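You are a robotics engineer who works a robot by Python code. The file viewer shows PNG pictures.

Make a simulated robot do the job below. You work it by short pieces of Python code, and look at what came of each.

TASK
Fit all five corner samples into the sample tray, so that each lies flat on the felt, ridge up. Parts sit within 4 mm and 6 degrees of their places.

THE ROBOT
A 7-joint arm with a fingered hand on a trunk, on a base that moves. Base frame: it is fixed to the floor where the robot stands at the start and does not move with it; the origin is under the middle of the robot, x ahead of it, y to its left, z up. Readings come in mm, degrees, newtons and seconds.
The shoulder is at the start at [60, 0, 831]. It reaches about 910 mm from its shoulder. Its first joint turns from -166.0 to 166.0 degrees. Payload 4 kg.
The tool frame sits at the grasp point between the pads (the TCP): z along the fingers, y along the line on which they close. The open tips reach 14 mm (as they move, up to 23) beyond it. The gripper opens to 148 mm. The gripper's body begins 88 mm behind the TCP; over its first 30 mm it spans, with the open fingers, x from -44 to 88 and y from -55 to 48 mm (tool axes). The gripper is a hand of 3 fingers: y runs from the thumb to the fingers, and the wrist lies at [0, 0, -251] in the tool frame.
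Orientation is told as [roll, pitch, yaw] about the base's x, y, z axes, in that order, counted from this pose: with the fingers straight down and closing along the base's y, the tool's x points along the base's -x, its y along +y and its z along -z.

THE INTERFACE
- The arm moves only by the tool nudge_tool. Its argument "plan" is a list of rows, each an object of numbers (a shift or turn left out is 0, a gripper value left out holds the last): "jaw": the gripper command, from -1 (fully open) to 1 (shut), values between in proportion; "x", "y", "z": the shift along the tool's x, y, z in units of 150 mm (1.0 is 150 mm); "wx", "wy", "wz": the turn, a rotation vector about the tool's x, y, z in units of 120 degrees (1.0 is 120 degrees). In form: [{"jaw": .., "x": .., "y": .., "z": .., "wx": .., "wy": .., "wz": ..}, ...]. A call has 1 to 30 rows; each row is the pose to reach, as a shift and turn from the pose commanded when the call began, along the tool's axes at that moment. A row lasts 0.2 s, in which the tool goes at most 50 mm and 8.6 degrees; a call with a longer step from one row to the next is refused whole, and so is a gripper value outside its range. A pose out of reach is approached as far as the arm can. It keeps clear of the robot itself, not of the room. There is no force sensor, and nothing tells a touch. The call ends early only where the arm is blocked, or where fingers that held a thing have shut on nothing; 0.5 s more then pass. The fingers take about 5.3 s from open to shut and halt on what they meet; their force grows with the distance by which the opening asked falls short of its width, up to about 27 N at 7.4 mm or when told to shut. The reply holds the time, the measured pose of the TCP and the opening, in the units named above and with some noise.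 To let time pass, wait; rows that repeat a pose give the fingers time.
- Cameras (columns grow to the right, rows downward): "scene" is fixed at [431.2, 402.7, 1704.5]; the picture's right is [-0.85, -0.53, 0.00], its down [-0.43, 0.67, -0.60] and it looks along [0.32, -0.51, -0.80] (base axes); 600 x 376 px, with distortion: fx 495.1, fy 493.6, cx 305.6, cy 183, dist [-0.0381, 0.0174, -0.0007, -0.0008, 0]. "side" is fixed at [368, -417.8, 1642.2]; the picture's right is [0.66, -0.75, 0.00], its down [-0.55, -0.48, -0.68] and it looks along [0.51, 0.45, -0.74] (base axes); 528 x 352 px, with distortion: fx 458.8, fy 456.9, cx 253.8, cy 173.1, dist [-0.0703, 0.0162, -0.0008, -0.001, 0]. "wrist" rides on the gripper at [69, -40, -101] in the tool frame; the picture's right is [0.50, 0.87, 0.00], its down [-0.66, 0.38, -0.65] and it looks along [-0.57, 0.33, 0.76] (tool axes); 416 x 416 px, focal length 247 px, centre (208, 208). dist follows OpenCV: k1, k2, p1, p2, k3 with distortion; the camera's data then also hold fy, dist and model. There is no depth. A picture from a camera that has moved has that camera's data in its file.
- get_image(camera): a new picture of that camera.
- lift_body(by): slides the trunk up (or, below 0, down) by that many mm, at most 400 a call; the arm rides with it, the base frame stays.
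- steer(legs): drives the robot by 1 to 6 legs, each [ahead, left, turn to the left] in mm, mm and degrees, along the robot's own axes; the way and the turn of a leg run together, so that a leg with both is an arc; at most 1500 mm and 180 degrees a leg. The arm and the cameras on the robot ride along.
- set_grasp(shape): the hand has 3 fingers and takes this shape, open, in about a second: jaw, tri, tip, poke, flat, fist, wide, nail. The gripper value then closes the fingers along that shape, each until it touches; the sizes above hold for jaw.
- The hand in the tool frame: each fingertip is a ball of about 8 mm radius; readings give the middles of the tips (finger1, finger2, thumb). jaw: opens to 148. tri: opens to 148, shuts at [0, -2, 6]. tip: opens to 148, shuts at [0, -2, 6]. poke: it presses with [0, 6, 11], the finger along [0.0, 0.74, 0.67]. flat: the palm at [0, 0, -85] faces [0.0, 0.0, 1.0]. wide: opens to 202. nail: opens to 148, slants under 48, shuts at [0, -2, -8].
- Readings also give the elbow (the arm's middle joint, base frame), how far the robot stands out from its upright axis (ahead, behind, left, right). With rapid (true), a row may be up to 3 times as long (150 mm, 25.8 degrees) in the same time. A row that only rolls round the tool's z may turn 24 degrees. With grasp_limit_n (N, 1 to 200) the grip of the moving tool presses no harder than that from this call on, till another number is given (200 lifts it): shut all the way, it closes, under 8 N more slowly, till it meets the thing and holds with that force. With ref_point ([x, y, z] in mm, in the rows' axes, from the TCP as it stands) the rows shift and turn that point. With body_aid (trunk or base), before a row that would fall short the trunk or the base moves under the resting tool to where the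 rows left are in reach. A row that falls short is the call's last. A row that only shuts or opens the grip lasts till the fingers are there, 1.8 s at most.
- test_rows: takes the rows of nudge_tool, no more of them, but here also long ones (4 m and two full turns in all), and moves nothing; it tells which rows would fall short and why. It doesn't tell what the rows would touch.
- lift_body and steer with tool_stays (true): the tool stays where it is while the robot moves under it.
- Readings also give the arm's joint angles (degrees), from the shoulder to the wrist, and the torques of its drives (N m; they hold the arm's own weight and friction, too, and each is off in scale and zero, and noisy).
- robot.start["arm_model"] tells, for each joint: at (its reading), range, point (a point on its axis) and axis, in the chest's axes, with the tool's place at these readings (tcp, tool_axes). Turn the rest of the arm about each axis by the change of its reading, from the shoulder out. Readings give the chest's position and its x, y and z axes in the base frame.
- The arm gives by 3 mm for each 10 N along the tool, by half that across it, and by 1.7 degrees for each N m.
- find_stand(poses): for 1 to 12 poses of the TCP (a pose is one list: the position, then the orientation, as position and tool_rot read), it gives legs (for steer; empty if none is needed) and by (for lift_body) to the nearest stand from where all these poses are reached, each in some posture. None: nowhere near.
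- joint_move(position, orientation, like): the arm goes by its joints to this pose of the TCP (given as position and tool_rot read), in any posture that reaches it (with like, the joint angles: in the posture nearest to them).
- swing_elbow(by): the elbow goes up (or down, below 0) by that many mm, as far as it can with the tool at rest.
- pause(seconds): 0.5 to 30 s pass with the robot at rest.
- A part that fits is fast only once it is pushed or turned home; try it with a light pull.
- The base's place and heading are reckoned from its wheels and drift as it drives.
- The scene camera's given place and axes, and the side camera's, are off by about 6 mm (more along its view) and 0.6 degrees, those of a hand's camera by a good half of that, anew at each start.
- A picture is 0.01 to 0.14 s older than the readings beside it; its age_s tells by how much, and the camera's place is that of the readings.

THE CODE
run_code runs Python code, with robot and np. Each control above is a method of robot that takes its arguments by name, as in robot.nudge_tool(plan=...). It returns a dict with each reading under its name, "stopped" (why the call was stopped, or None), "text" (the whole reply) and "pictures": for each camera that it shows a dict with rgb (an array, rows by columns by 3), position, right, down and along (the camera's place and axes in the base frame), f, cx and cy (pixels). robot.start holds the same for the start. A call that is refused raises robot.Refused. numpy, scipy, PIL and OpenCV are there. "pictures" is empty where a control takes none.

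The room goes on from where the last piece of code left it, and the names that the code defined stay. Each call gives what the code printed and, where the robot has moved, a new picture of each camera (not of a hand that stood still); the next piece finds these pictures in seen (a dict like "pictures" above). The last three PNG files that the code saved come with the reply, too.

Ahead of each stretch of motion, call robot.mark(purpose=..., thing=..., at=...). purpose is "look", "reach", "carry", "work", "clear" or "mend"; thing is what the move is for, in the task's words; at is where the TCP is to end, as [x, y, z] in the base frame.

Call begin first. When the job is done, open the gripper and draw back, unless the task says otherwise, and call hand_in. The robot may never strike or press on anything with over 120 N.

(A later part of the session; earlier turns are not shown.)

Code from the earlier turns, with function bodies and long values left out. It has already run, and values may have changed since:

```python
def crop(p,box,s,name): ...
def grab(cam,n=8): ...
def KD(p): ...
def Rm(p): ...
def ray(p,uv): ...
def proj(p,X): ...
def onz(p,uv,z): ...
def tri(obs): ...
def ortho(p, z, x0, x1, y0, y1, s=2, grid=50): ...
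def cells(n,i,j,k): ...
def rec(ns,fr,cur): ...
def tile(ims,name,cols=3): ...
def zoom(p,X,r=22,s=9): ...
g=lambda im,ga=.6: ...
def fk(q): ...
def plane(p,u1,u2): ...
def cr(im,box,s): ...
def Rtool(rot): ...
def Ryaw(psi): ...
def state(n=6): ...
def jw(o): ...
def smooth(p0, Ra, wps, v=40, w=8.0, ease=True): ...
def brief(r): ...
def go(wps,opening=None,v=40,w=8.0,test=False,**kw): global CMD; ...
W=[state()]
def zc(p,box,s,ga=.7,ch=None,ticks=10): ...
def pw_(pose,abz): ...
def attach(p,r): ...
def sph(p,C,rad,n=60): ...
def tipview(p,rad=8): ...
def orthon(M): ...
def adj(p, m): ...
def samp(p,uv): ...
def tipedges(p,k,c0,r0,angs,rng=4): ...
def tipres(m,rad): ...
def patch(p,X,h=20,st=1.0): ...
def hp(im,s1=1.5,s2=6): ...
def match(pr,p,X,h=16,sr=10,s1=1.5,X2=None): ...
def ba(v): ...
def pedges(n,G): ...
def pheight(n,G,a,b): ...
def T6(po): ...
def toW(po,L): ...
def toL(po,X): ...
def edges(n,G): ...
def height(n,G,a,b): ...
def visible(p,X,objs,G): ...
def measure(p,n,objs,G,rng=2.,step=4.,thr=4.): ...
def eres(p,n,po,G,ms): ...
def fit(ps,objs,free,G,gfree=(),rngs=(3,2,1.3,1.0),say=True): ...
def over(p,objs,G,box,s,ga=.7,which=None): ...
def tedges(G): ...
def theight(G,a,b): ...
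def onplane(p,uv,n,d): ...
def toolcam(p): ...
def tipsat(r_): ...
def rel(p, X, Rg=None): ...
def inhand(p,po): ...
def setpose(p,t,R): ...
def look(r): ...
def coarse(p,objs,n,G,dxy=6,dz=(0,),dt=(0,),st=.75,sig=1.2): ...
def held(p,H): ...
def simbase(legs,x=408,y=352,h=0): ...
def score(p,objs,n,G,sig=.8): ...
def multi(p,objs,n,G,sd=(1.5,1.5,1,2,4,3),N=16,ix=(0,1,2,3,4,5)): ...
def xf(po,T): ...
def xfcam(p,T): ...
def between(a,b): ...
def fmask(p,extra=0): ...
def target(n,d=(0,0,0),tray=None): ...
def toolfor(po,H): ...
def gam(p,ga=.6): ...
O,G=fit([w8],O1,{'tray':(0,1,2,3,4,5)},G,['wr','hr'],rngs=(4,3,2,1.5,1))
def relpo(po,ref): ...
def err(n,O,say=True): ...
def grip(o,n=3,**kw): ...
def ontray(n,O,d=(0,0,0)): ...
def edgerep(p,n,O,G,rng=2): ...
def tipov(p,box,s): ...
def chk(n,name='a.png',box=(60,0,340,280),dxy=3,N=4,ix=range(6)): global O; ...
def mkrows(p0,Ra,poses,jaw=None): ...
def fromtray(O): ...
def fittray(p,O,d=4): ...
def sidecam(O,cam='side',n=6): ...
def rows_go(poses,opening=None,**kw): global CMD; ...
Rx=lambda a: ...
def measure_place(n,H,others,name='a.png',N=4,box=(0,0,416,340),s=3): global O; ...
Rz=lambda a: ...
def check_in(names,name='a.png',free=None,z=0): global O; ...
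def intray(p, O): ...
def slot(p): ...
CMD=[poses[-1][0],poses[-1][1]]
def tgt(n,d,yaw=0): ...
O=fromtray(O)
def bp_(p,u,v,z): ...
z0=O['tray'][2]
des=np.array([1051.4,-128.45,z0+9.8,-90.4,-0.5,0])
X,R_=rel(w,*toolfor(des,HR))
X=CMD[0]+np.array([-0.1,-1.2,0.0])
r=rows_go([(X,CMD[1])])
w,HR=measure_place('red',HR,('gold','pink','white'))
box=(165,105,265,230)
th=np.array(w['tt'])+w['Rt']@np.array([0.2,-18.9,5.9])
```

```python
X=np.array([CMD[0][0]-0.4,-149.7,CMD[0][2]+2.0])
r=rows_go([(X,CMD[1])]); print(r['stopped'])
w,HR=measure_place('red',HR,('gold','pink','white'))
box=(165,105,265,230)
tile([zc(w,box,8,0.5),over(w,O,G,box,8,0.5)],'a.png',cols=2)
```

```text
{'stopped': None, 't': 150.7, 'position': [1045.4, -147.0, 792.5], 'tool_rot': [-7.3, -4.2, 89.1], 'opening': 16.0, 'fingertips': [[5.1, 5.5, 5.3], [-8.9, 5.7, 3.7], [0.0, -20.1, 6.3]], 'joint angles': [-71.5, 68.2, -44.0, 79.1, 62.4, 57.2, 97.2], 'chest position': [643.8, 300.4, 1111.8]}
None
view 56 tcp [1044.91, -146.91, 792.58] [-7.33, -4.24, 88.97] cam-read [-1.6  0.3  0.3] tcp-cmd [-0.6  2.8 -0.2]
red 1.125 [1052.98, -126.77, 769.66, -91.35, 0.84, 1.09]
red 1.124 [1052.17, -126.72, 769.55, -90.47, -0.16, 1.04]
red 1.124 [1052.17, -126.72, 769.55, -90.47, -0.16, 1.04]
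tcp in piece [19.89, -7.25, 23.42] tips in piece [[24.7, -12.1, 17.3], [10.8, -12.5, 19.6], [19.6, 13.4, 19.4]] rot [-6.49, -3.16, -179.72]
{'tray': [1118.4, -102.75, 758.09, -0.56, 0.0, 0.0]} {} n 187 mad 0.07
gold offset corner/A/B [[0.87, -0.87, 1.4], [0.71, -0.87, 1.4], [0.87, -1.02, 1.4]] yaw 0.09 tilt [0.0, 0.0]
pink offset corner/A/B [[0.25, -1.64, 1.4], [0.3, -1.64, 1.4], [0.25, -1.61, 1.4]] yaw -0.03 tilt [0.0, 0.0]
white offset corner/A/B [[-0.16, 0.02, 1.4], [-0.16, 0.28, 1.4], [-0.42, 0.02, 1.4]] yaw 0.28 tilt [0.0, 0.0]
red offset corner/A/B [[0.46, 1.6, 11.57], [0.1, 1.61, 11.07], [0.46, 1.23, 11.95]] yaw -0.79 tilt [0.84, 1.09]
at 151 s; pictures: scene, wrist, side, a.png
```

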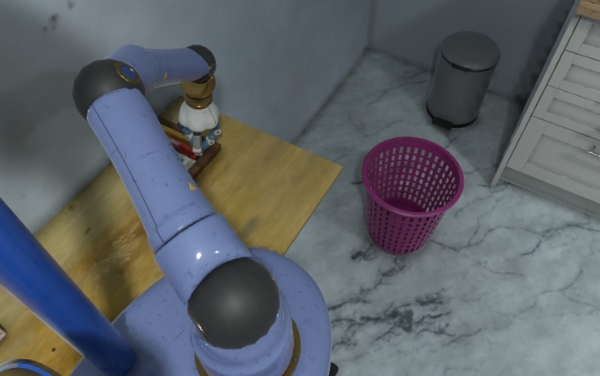

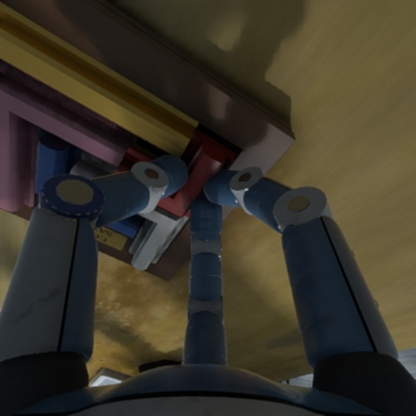

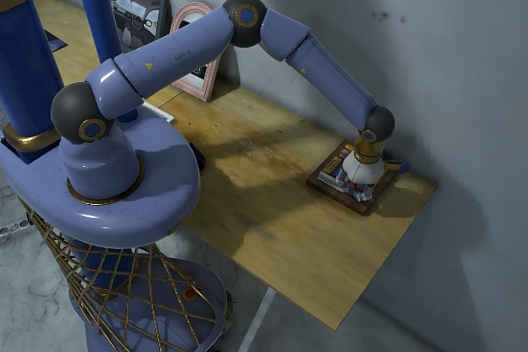

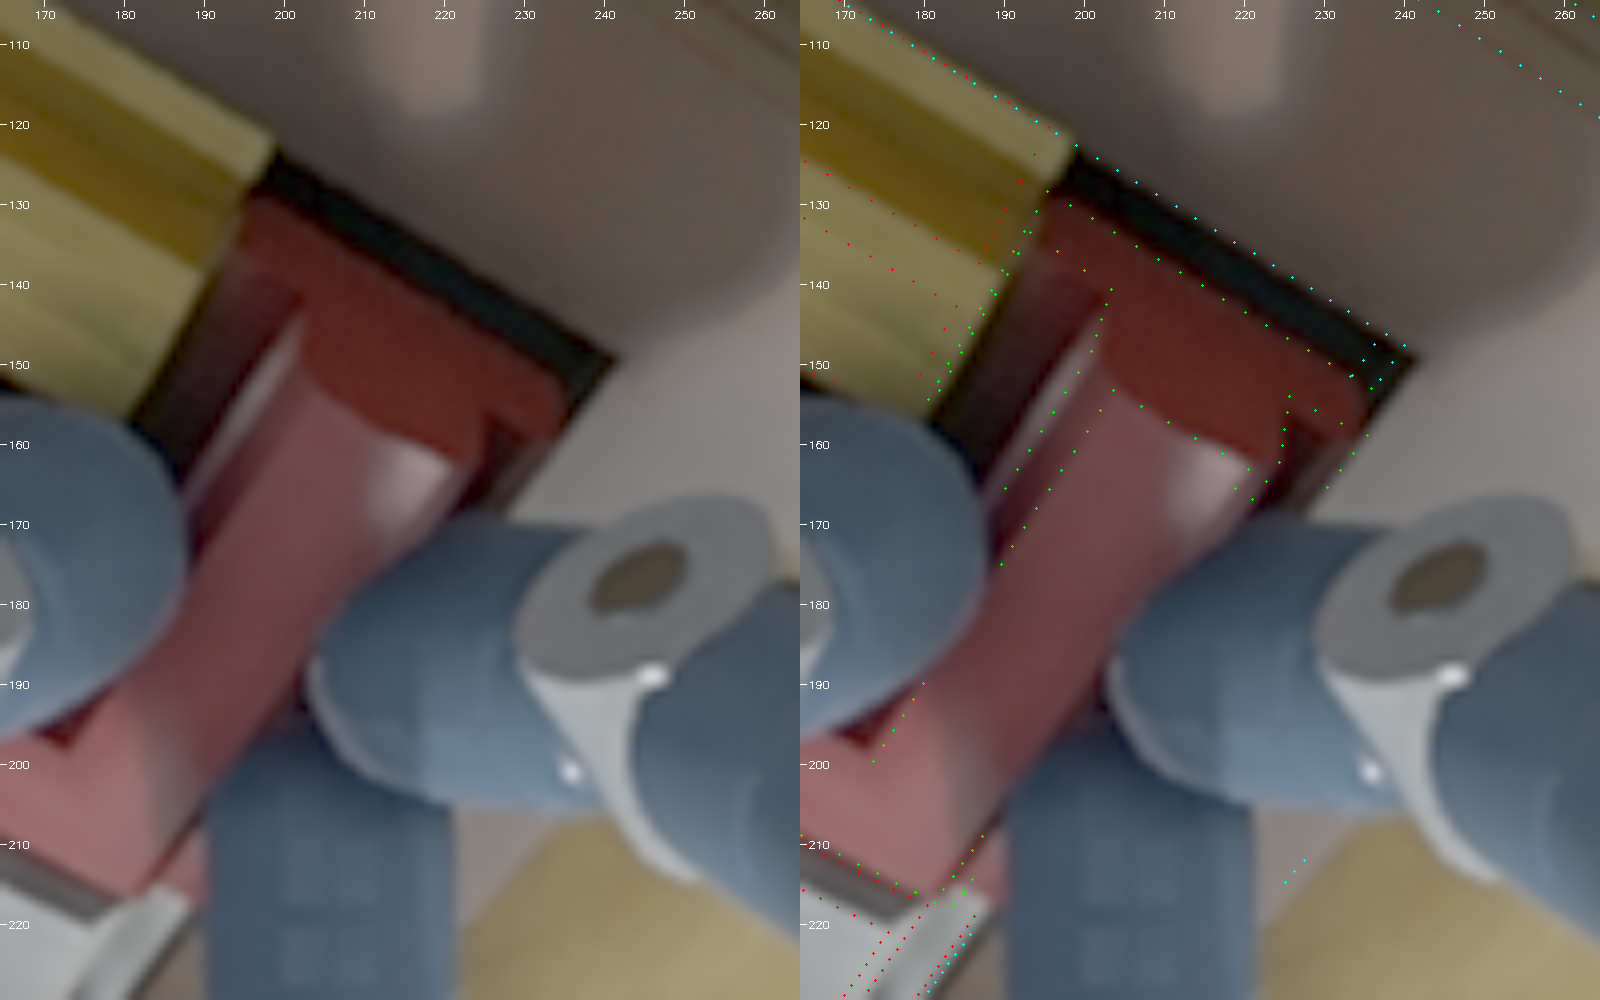

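```python
from scipy.spatial.transform import Rotation as Rot_
def Ry_(a): return Rot_.from_euler('y',a,degrees=True).as_matrix()
tcp=np.array(w['tcp'])*0+np.array([1045.1,-146.9,792.5])
piv=np.array([1065.0,-146.9,769.6])
rows_=[]
for th,dz in ((3,0.8),(8,0.0)):
    Q=Ry_(-th)   # top leans to -x
    des=piv+Q@(tcp-piv)+np.array([-0.5,-1.4,dz])
    rows_.append((des-np.array([-0.6,1.5,1.0]),Q@CMD[1]))
    print(rows_[-1][0], 'near edge',piv+Q@np.array([-25.4,0,0]))
r=rows_go(rows_); print(r['stopped'])
w,HR=measure_place('red',HR,('gold','pink','white'))
box=(165,105,265,230)
tile([zc(w,box,8,0.5),over(w,O,G,box,8,0.5)],'b.png',cols=2)
```

```text
[1044.  -149.8  791.2] near edge [1039.6 -146.9  768.3]
[1042.2 -149.8  788.5] near edge [1039.8 -146.9  766.1]
{'stopped': None, 't': 151.4, 'position': [1042.1, -147.1, 790.3], 'tool_rot': [-15.3, -4.1, 89.5], 'opening': 16.0, 'fingertips': [[4.5, 4.3, 4.5], [-8.8, 5.8, 3.7], [0.0, -20.1, 6.3]], 'joint angles': [-68.2, 64.9, -39.8, 86.0, 71.0, 52.4, 84.8], 'chest position': [641.8, 300.0, 1112.2]}
None
view 57 tcp [1041.89, -147.06, 790.0] [-15.34, -4.12, 89.51] cam-read [-0.7  0.1 -1. ] tcp-cmd [-0.3  2.7  1.5]
red 1.032 [1053.99, -125.96, 770.57, -91.47, 7.26, 5.9]
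red 1.032 [1053.99, -125.96, 770.57, -91.47, 7.26, 5.9]
red 1.032 [1053.99, -125.96, 770.57, -91.47, 7.26, 5.9]
tcp in piece [19.29, -8.74, 22.82] tips in piece [[24.0, -12.3, 17.9], [10.7, -14.2, 18.1], [19.0, 12.0, 19.4]] rot [-7.98, 1.64, -178.81]
{'tray': [1119.15, -102.17, 758.27, -0.04, 0.0, 0.0]} {} n 231 mad 0.08
gold offset corner/A/B [[0.95, -0.8, 1.4], [0.78, -0.8, 1.4], [0.95, -0.97, 1.4]] yaw 0.09 tilt [0.0, 0.0]
pink offset corner/A/B [[0.17, -1.56, 1.4], [0.1, -1.56, 1.4], [0.17, -1.61, 1.4]] yaw 0.05 tilt [0.0, 0.0]
white offset corner/A/B [[-0.15, 0.65, 1.4], [-0.15, 0.22, 1.4], [0.28, 0.65, 1.4]] yaw -0.47 tilt [0.0, 0.0]
red offset corner/A/B [[0.5, 2.42, 12.3], [-0.14, 2.57, 9.6], [0.28, 1.43, 15.6]] yaw -1.42 tilt [7.26, 5.9]
at 151 s; pictures: scene, wrist, side, a.png, b.png
```

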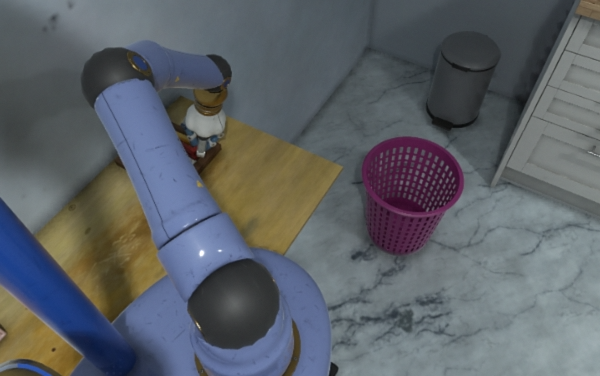

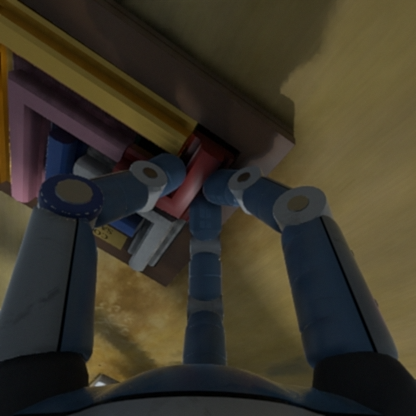

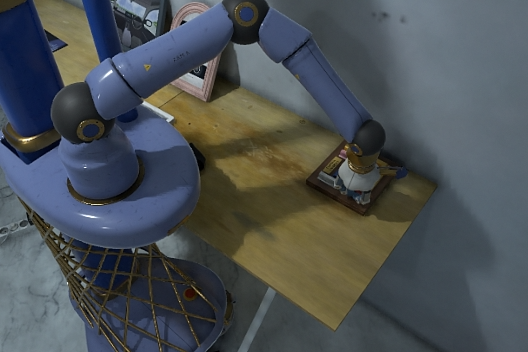

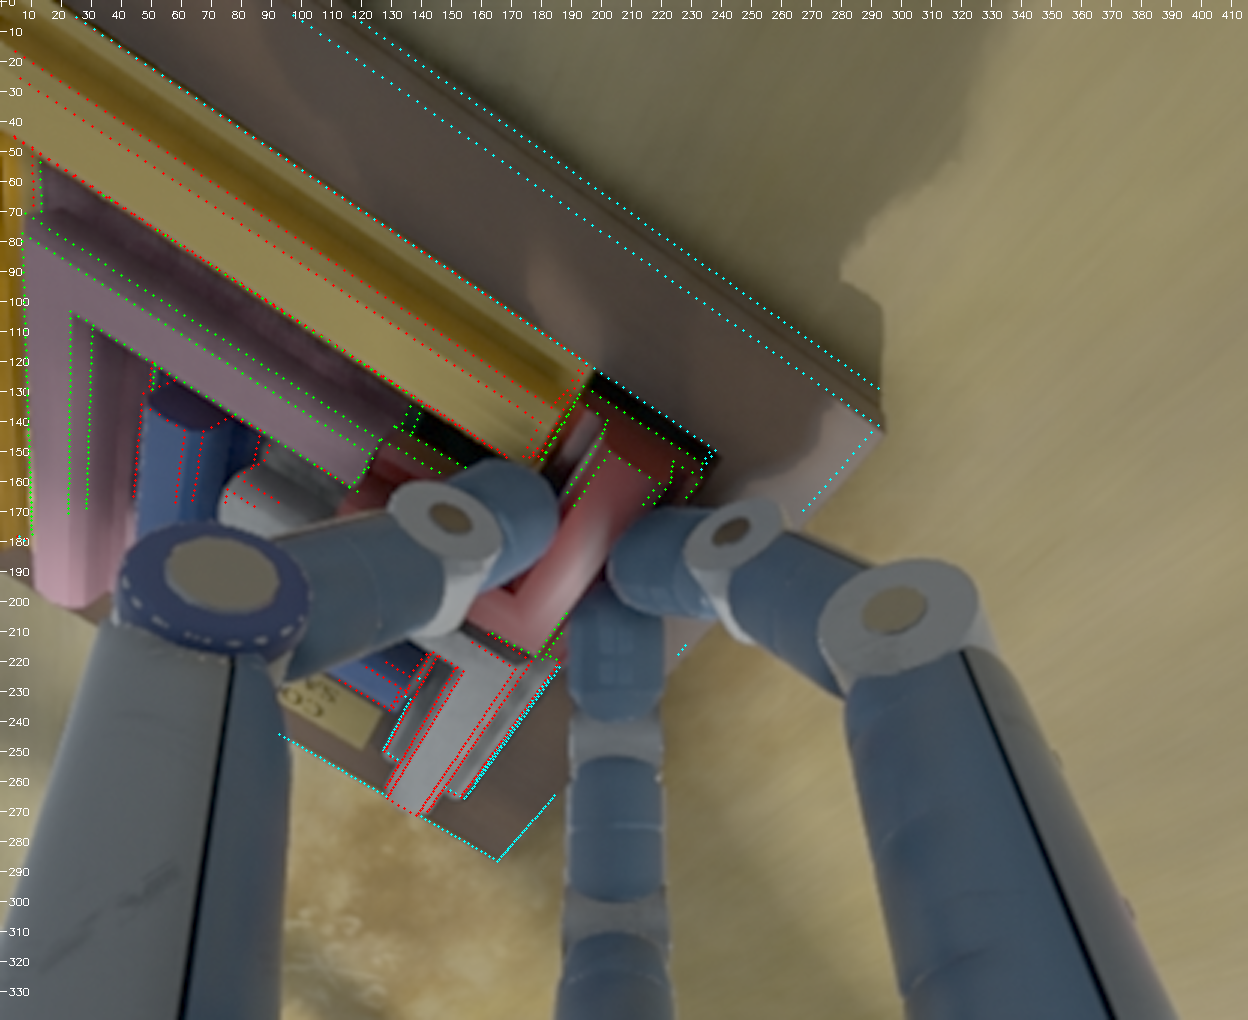

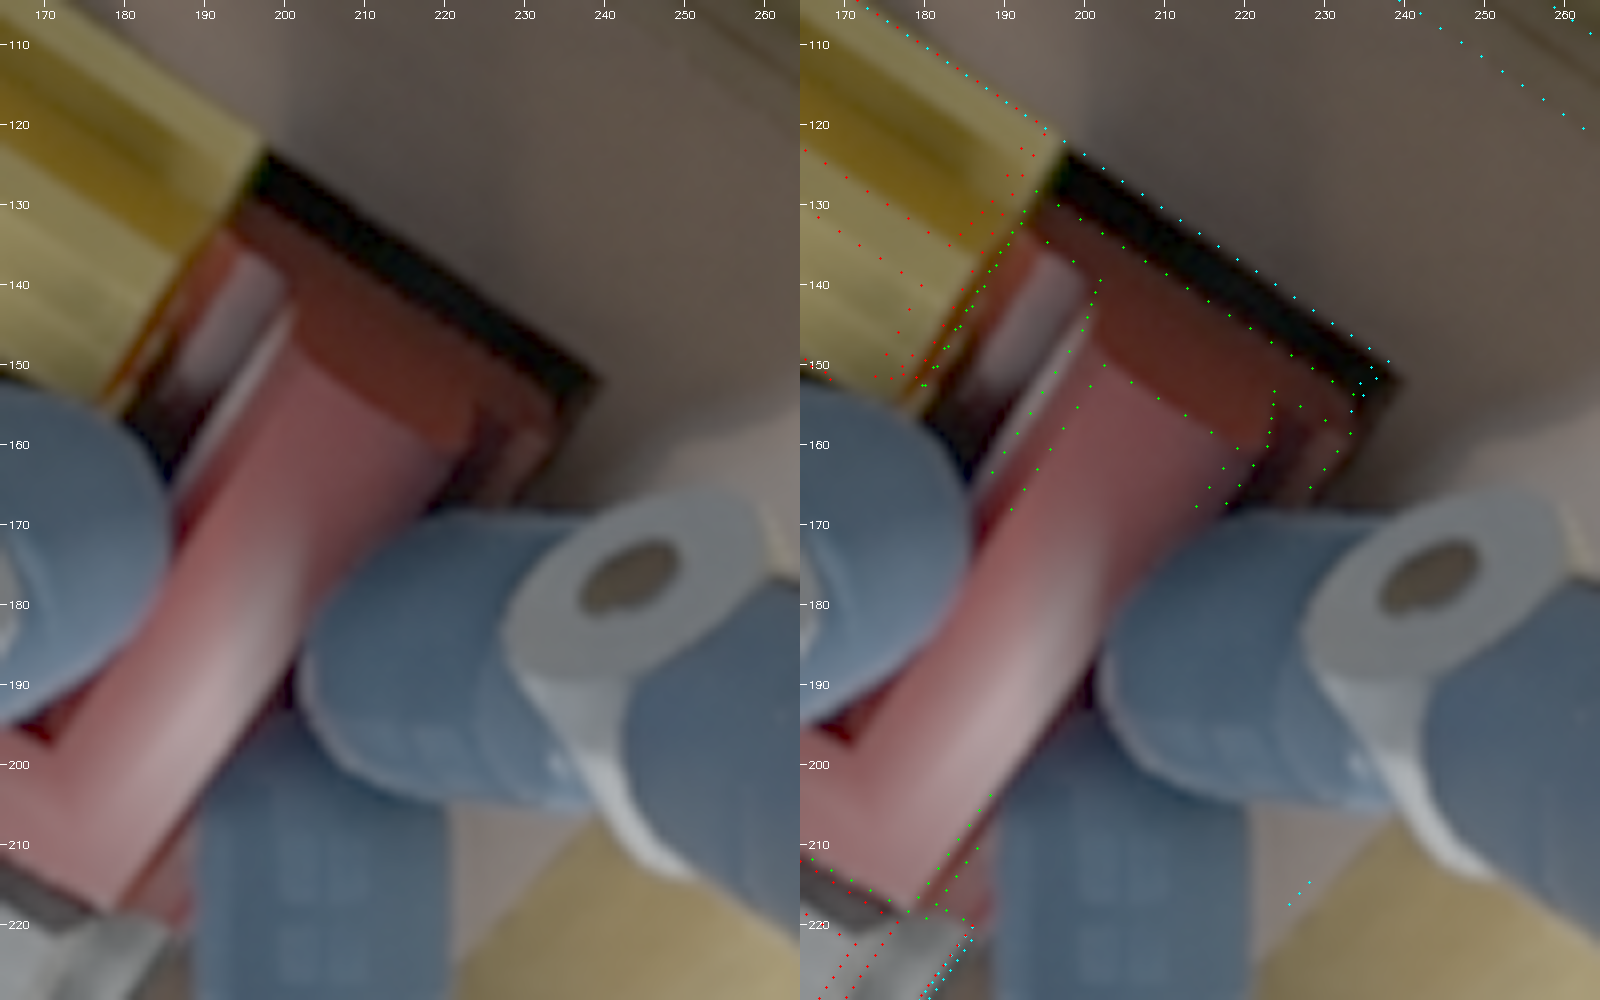

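```python
X=CMD[0]+np.array([-0.3,-2.7,0.0])
r=rows_go([(X,CMD[1])]); print(r['stopped'])
w,HR=measure_place('red',HR,('gold','pink','white'))
box=(165,105,265,235)
tile([zc(w,box,8,0.5),over(w,O,G,box,8,0.5)],'a.png',cols=2)
```

```text
{'stopped': None, 't': 152.0, 'position': [1041.9, -149.8, 789.5], 'tool_rot': [-15.7, -4.5, 89.6], 'opening': 16.0, 'fingertips': [[4.5, 4.3, 4.5], [-9.1, 4.5, 3.5], [0.0, -20.1, 6.3]], 'joint angles': [-67.7, 65.0, -39.7, 85.6, 71.0, 52.8, 84.7], 'chest position': [641.8, 299.8, 1112.3]}
None
view 58 tcp [1041.55, -149.55, 789.86] [-15.64, -4.49, 89.51] cam-read [-1.2  0.8  1.2] tcp-cmd [-0.4  3.   1.4]
red 0.961 [1055.83, -128.29, 770.35, -93.18, 10.62, 6.01]
red 0.96 [1055.85, -128.29, 770.36, -93.24, 10.69, 6.03]
red 0.943 [1053.92, -128.21, 770.09, -89.96, 5.22, 5.48]
tcp in piece [19.85, -8.85, 23.75] tips in piece [[24.6, -12.5, 19.0], [11.0, -13.5, 19.7], [18.9, 11.7, 19.1]] rot [-4.75, 1.0, -177.09]
{'tray': [1118.81, -104.5, 758.8, 0.13, 0.0, 0.0]} {} n 200 mad 0.06
gold offset corner/A/B [[-0.27, -0.15, 1.4], [-1.09, -0.15, 1.4], [-0.26, -0.97, 1.4]] yaw 0.45 tilt [0.0, 0.0]
pink offset corner/A/B [[-0.25, -1.27, 1.4], [-0.85, -1.28, 1.4], [-0.25, -1.68, 1.4]] yaw 0.44 tilt [0.0, 0.0]
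white offset corner/A/B [[-0.18, 0.3, 1.4], [-0.18, 0.17, 1.4], [-0.04, 0.3, 1.4]] yaw -0.15 tilt [0.0, 0.0]
red offset corner/A/B [[2.62, 2.61, 11.55], [1.11, 2.8, 8.8], [2.09, 0.62, 16.36]] yaw -3.31 tilt [10.62, 6.01]
at 152 s; pictures: scene, wrist, side, a.png
```

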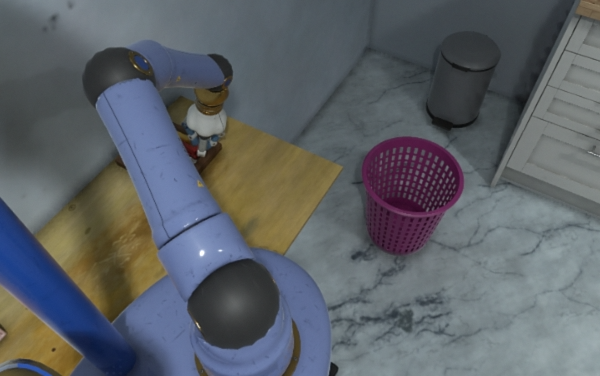

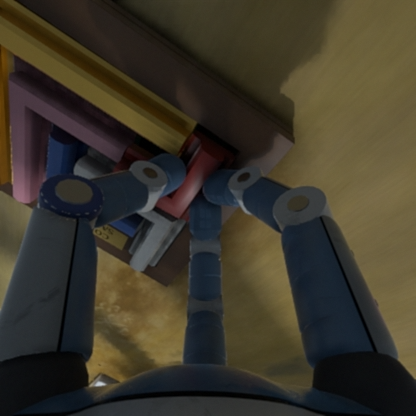

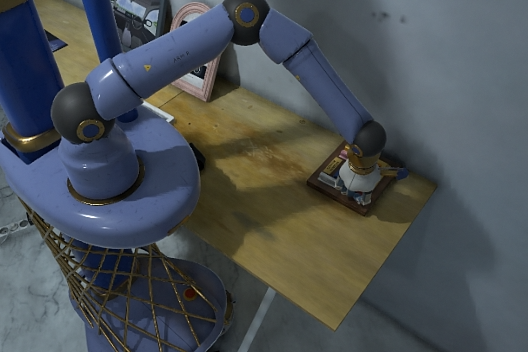

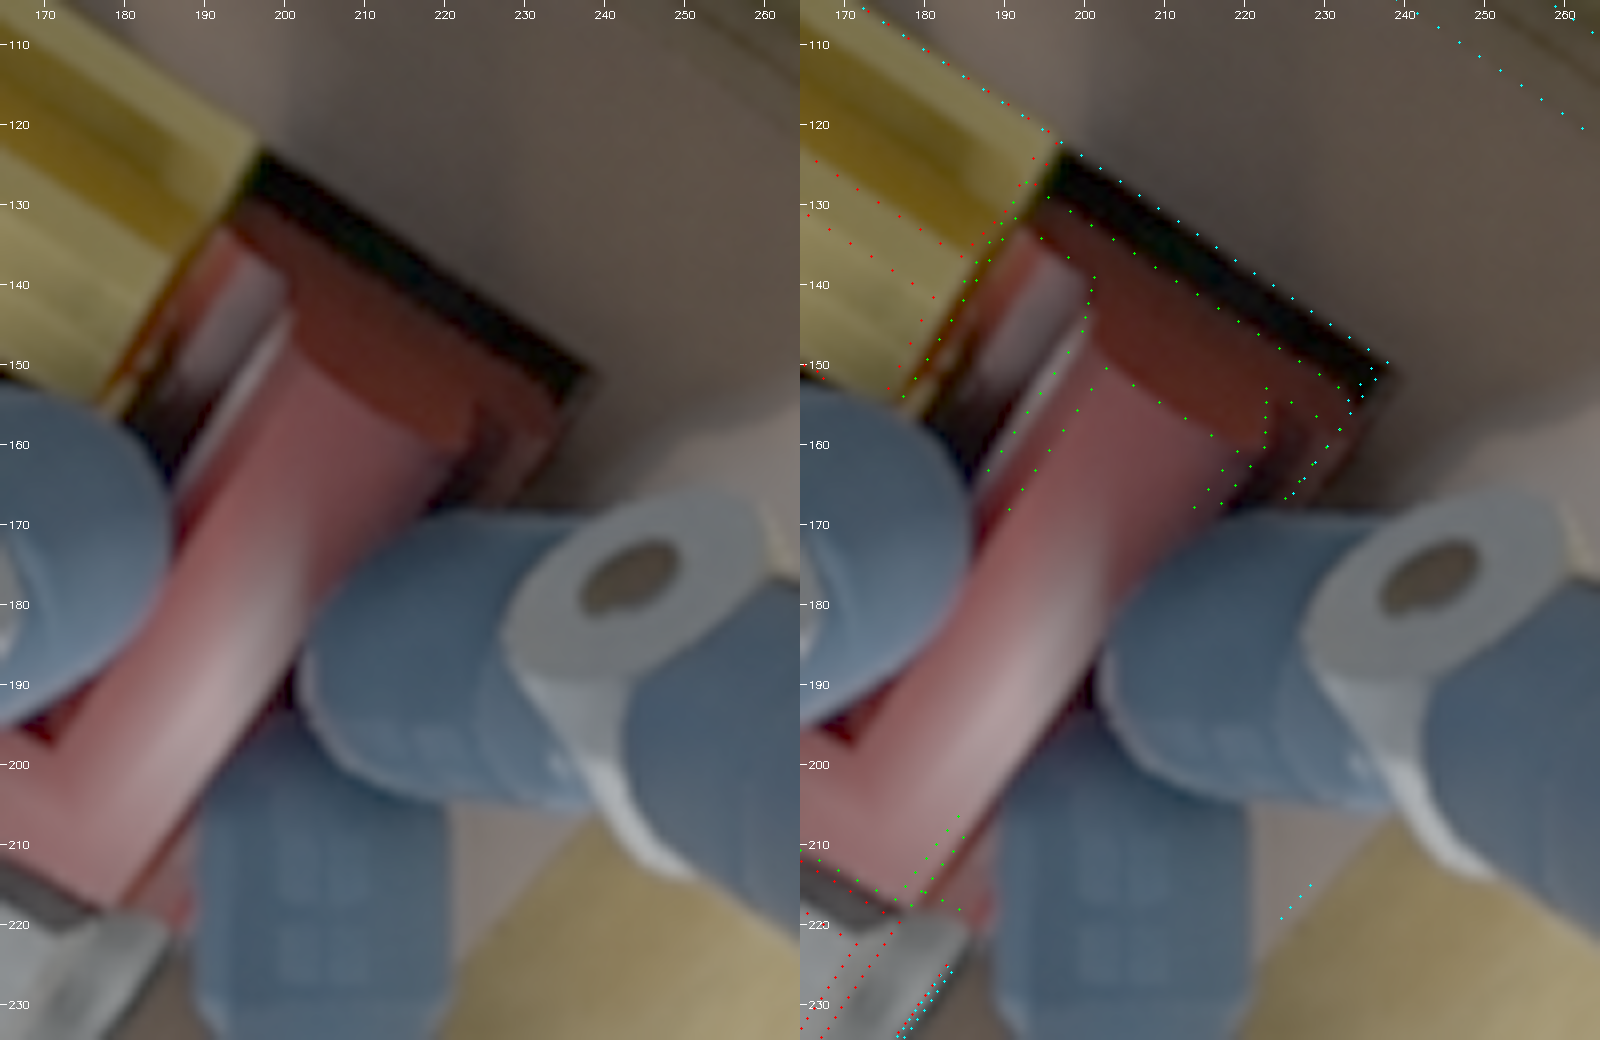

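```python
z0=O['tray'][2]
print(O['tray'],O['white'],O['gold'],w['position'])
for nm,u,v,z in [('rim corner',239.5,151.5,7.7),('gold flange end',197,123,7.95),('rim near',185.5,222.5,7.7),('NL top',186.3,222.5,7.95+6.2),('ridge corner',178,219,7.95+18.85+0.3)]:
    print(nm,bp_(w,u,v,z0+z))
for z in (2,4,6,8,10):
    a_=bp_(w,194.5,129.5,z0+z+3); b_=bp_(w,234,154.5,z0+z)
    print(z,a_,b_,np.linalg.norm(a_-b_))
for zz in (7,8,9,10,11,12):
    O3=dict(O); O3['red']=np.array(O['red']).copy(); dz=z0+zz-O3['red'][2]; O3['red'][2]+=dz; O3['red'][1]-=0.6*dz; O3['red'][0]=1054+0.15*dz; O3['red'][3:]=[-90.5,8,5.5]
    print(zz,end=' '); po=multi(w,O3,'red',G,sd=(.7,.7,0,1,2,1.5),N=4,ix=(0,1,3,4,5))
box=(100,105,260,260)
tile([zc(w,box,8,0.45)],'a.png',cols=1)
```

```text
[1118.8 -104.5  758.8    0.1    0.     0. ] [1053.  -104.3  760.2   -0.     0.     0. ] [1184.3 -157.   760.2   90.6    0.     0. ] [1050.5 -227.2  891.3]
rim corner [1038.5 -170.5  766.5]
gold flange end [1065.5 -170.4  766.7]
rim near [1039.8 -103.4  766.5]
NL top [1039.9 -110.2  772.9]
ridge corner [1046.4 -121.8  785.9]
2 [1065.4 -165.1  763.8] [1039.5 -164.5  760.8] 26.128410036586814
4 [1065.2 -166.1  765.8] [1039.6 -165.4  762.8] 25.728448699534272
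6 [1064.9 -167.1  767.8] [1039.8 -166.4  764.8] 25.3285934215847
8 [1064.7 -168.   769.8] [1040.  -167.4  766.8] 24.928849306258428
10 [1064.5 -169.   771.8] [1040.1 -168.3  768.8] 24.529221788290567
7 red 0.923 [1055.01, -126.08, 765.8, -91.68, 10.45, 5.35]
red 0.923 [1055.01, -126.08, 765.8, -91.68, 10.45, 5.35]
red 0.923 [1055.01, -126.08, 765.8, -91.68, 10.45, 5.35]
8 red 0.934 [1053.63, -126.54, 766.8, -90.77, 8.22, 5.48]
red 0.928 [1054.18, -126.79, 766.8, -91.03, 9.27, 5.03]
red 0.927 [1054.19, -126.78, 766.8, -91.04, 9.26, 5.03]
9 red 0.965 [1053.65, -127.03, 767.8, -90.98, 8.01, 5.59]
red 0.96 [1055.05, -127.02, 767.8, -92.14, 10.08, 5.69]
red 0.952 [1053.99, -127.28, 767.8, -91.08, 8.79, 5.15]
10 red 0.992 [1053.49, -127.44, 768.8, -91.08, 7.46, 5.79]
red 0.988 [1053.94, -127.67, 768.8, -91.28, 8.4, 5.43]
red 0.924 [1055.75, -127.46, 768.8, -92.89, 10.88, 5.95]
11 red 1.013 [1053.6, -128.01, 769.8, -91.28, 7.47, 5.76]
red 1.008 [1053.57, -127.98, 769.8, -91.28, 7.39, 5.8]
red 1.0 [1053.27, -127.87, 769.8, -91.11, 6.73, 6.03]
12 red 1.016 [1053.57, -128.55, 770.8, -91.44, 7.22, 5.86]
red 1.009 [1053.77, -128.65, 770.8, -91.54, 7.62, 5.7]
red 1.009 [1053.74, -128.65, 770.8, -91.49, 7.58, 5.67]
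at 152 s; pictures: a.png
```

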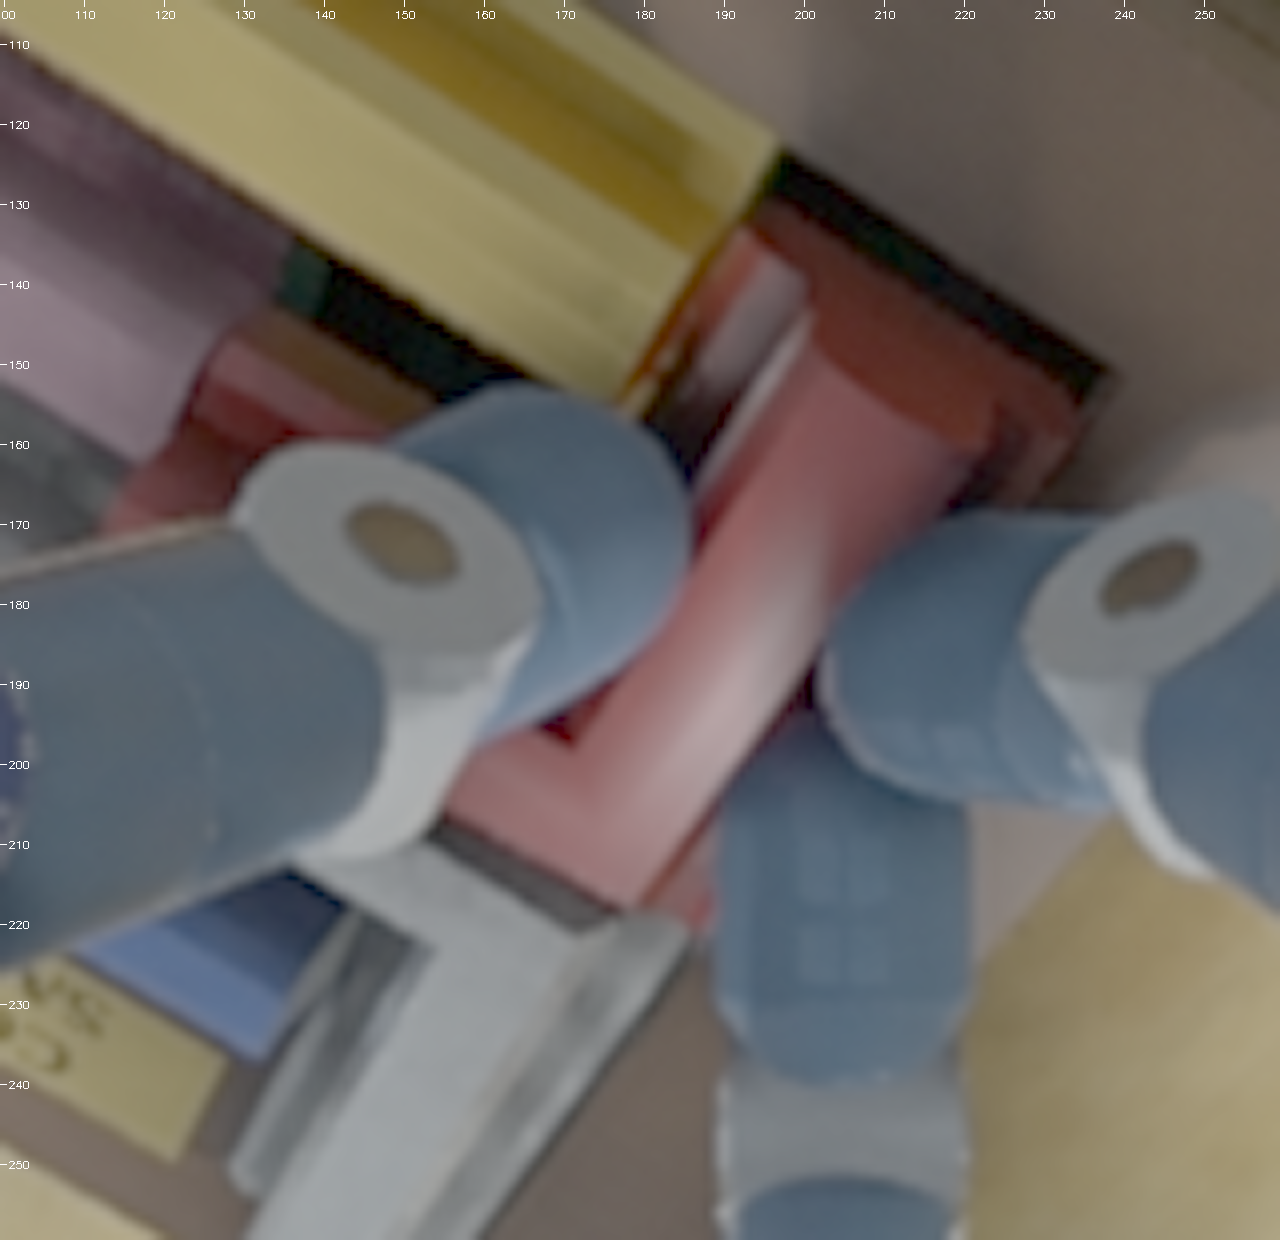

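```python
P0_=np.array([1053.6,-128.3,770.3,-91.3,7.4,5.8]); HR=inhand(w,P0_)
fin=np.array([1052.8,-132.0,766.5,-90.2,3.0,-11.0])
def cmd_for(pose,lag=(-0.6,0.8,0.0)):
    X,R_=rel(w,*toolfor(pose,HR))        # relative to the present command, which carries the present lag
    return X+(np.array(w['tt'])-CMD[0])-np.array(lag),R_
print(np.array(w['tt'])-CMD[0])
Xf,Rf=cmd_for(fin+np.array([0,0,5,0,0,0]))
X1=CMD[0]+np.array([0,2.0,4.0])
print(CMD[0],X1,Xf)
from scipy.spatial.transform import Slerp
sl=Slerp([0,1],Rot_.from_matrix([CMD[1],Rf]))
print(np.degrees(Rot_.from_matrix(Rf@CMD[1].T).as_rotvec()))
rows_=[(X1,CMD[1])]+[(X1+(Xf-X1)*t+np.array([0,0,dz]),sl(t).as_matrix()) for t,dz in ((.25,1.5),(.5,1.5),(.75,1),(1,0))]
for a_,b_ in rows_: print(a_)
robot.mark(purpose='mend',thing='red corner sample',at=[float(v) for v in Xf])
r=rows_go(rows_); print(r['stopped'])
w,HR=measure_place('red',HR,('gold','pink','white'))
box=(165,105,265,235)
tile([zc(w,box,8,0.5),over(w,O,G,box,8,0.5)],'b.png',cols=2)
```

```text
tcp in piece [19.43, -8.68, 22.95] tips in piece [[24.1, -12.2, 18.0], [10.5, -12.8, 18.7], [19.1, 12.1, 19.6]] rot [-8.16, 1.2, -179.03]
[-0.4  3.   1.4]
[1041.9 -152.5  788.5] [1041.9 -150.5  792.5] [1043.5 -147.6  797.3]
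[-16.7   4.6   0.9]
[1041.9 -150.5  792.5]
[1042.3 -149.8  795.2]
[1042.7 -149.   796.4]
[1043.1 -148.3  797.1]
[1043.5 -147.6  797.3]
{'stopped': None, 't': 153.4, 'position': [1041.7, -146.9, 797.3], 'tool_rot': [-10.7, 12.6, 90.4], 'opening': 15.4, 'fingertips': [[4.4, 6.0, 4.8], [-8.8, 5.6, 3.7], [-0.2, -18.7, 6.0]], 'joint angles': [-80.0, 61.5, -42.7, 96.6, 73.2, 33.2, 82.5], 'chest position': [643.3, 299.0, 1112.0]}
None
view 59 tcp [1041.8, -146.99, 797.49] [-10.77, 12.61, 90.39] cam-read [ 0.3 -0.3  0.6] tcp-cmd [-1.7  0.6  0.2]
red 1.025 [1051.87, -134.01, 771.7, -91.29, 4.92, -14.43]
red 1.025 [1051.86, -134.01, 771.71, -91.29, 4.91, -14.42]
red 1.025 [1051.86, -134.01, 771.71, -91.29, 4.91, -14.42]
tcp in piece [19.21, -7.88, 22.45] tips in piece [[23.6, -13.2, 16.9], [10.4, -13.3, 18.5], [18.4, 11.4, 18.5]] rot [-6.26, -1.94, -178.52]
{'tray': [1116.69, -105.98, 759.16, -0.36, 0.0, 0.0]} {} n 255 mad 0.14
gold offset corner/A/B [[0.63, 0.66, 1.4], [-0.33, 0.66, 1.4], [0.63, -0.3, 1.4]] yaw 0.52 tilt [0.0, 0.0]
pink offset corner/A/B [[0.76, -0.33, 1.4], [0.04, -0.34, 1.4], [0.76, -0.81, 1.4]] yaw 0.52 tilt [0.0, 0.0]
white offset corner/A/B [[0.87, 0.89, 1.4], [0.87, 0.79, 1.4], [0.96, 0.89, 1.4]] yaw -0.1 tilt [0.0, 0.0]
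red offset corner/A/B [[1.01, -2.18, 12.54], [0.6, -1.34, 19.08], [0.92, -2.04, 14.72]] yaw -0.93 tilt [4.92, -14.43]
at 153 s; pictures: scene, wrist, side, a.png, b.png
```

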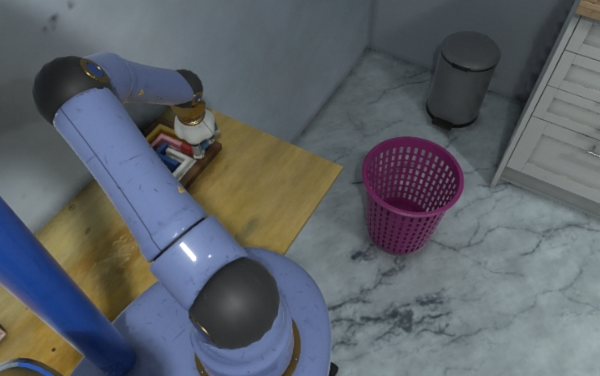

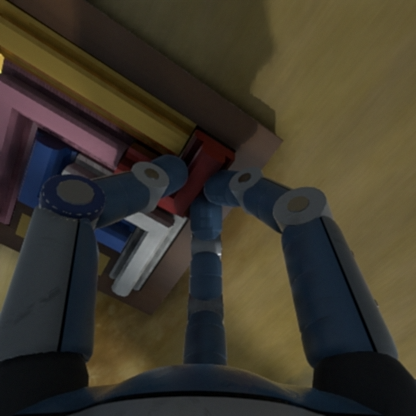

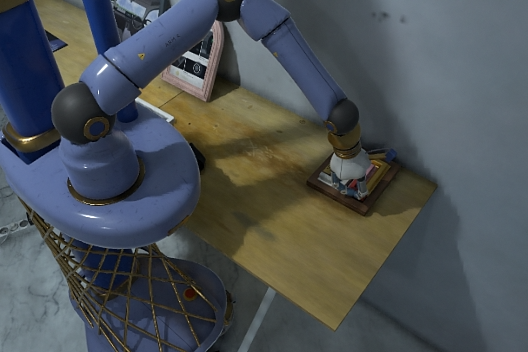

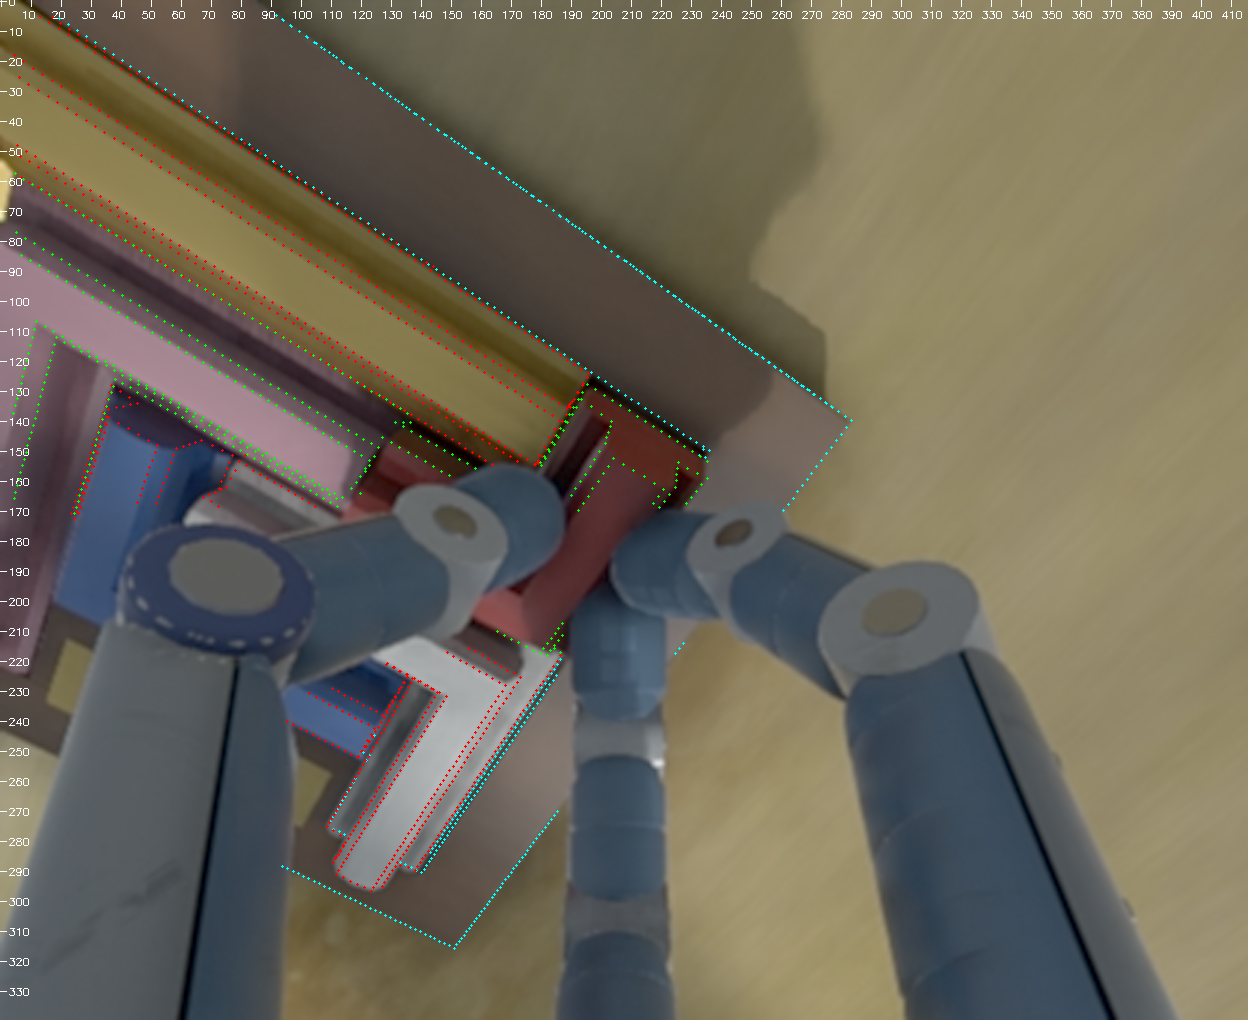

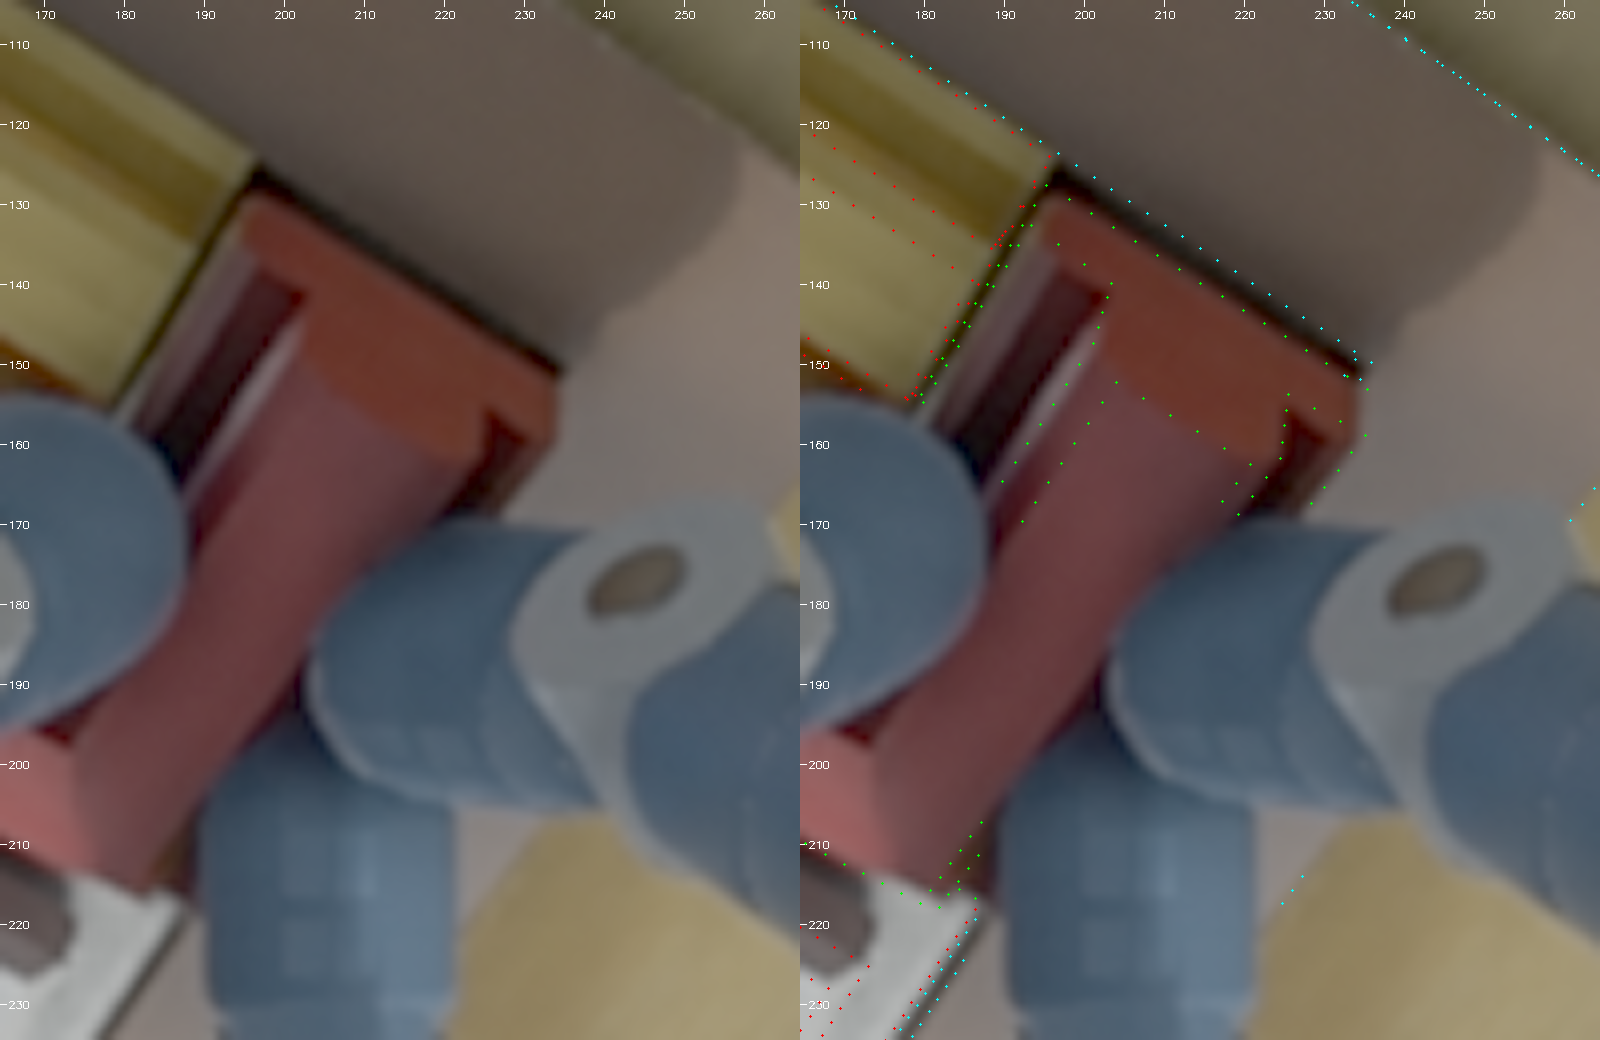

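```python
X0=CMD[0].copy()
robot.mark(purpose='carry',thing='red corner sample',at=[float(v) for v in X0+np.array([-0.5,3.2,-6.0])])
r=rows_go([(X0+np.array(d),CMD[1]) for d in ((-0.3,0.5,-4.5),(-0.5,2.0,-6.0),(-0.5,3.2,-6.0))]); print(r['stopped'])
w,HR=measure_place('red',HR,('gold','pink','white'))
box=(165,105,265,235)
tile([zc(w,box,8,0.5),over(w,O,G,box,8,0.5)],'b.png',cols=2)
```

```text
{'stopped': None, 't': 154.2, 'position': [1042.3, -144.7, 791.5], 'tool_rot': [-10.7, 12.6, 90.3], 'opening': 15.4, 'fingertips': [[4.7, 5.8, 4.0], [-8.8, 5.6, 3.7], [-0.2, -18.7, 6.0]], 'joint angles': [-80.0, 61.7, -42.0, 97.0, 73.8, 32.3, 81.9], 'chest position': [643.3, 299.3, 1112.0]}
None
view 60 tcp [1042.1, -144.98, 791.7] [-10.68, 12.69, 90.27] cam-read [-0.7 -0.9  0.7] tcp-cmd [-0.9 -0.6  0.4]
red 1.005 [1054.02, -131.7, 765.56, -92.97, 8.24, -13.68]
red 1.005 [1054.02, -131.7, 765.56, -92.97, 8.24, -13.68]
red 1.004 [1054.03, -131.71, 765.57, -92.95, 8.23, -13.69]
tcp in piece [19.67, -7.93, 23.5] tips in piece [[24.5, -13.3, 19.1], [11.1, -13.8, 19.7], [18.4, 11.0, 18.6]] rot [-3.21, -1.42, -177.01]
{'tray': [1117.21, -105.63, 759.26, 0.33, 0.0, 0.0]} {} n 200 mad 0.12
gold offset corner/A/B [[-0.52, -0.7, 1.4], [-0.7, -0.7, 1.4], [-0.52, -0.88, 1.4]] yaw 0.1 tilt [0.0, 0.0]
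pink offset corner/A/B [[0.18, -1.65, 1.4], [0.18, -1.65, 1.4], [0.18, -1.66, 1.4]] yaw 0.0 tilt [0.0, 0.0]
white offset corner/A/B [[0.58, 0.79, 1.4], [0.58, 0.26, 1.4], [1.11, 0.79, 1.4]] yaw -0.58 tilt [0.0, 0.0]
red offset corner/A/B [[2.31, 0.55, 6.29], [0.84, 1.34, 12.51], [2.05, -0.05, 9.95]] yaw -3.3 tilt [8.24, -13.68]
at 154 s; pictures: scene, wrist, side, a.png, b.png
```

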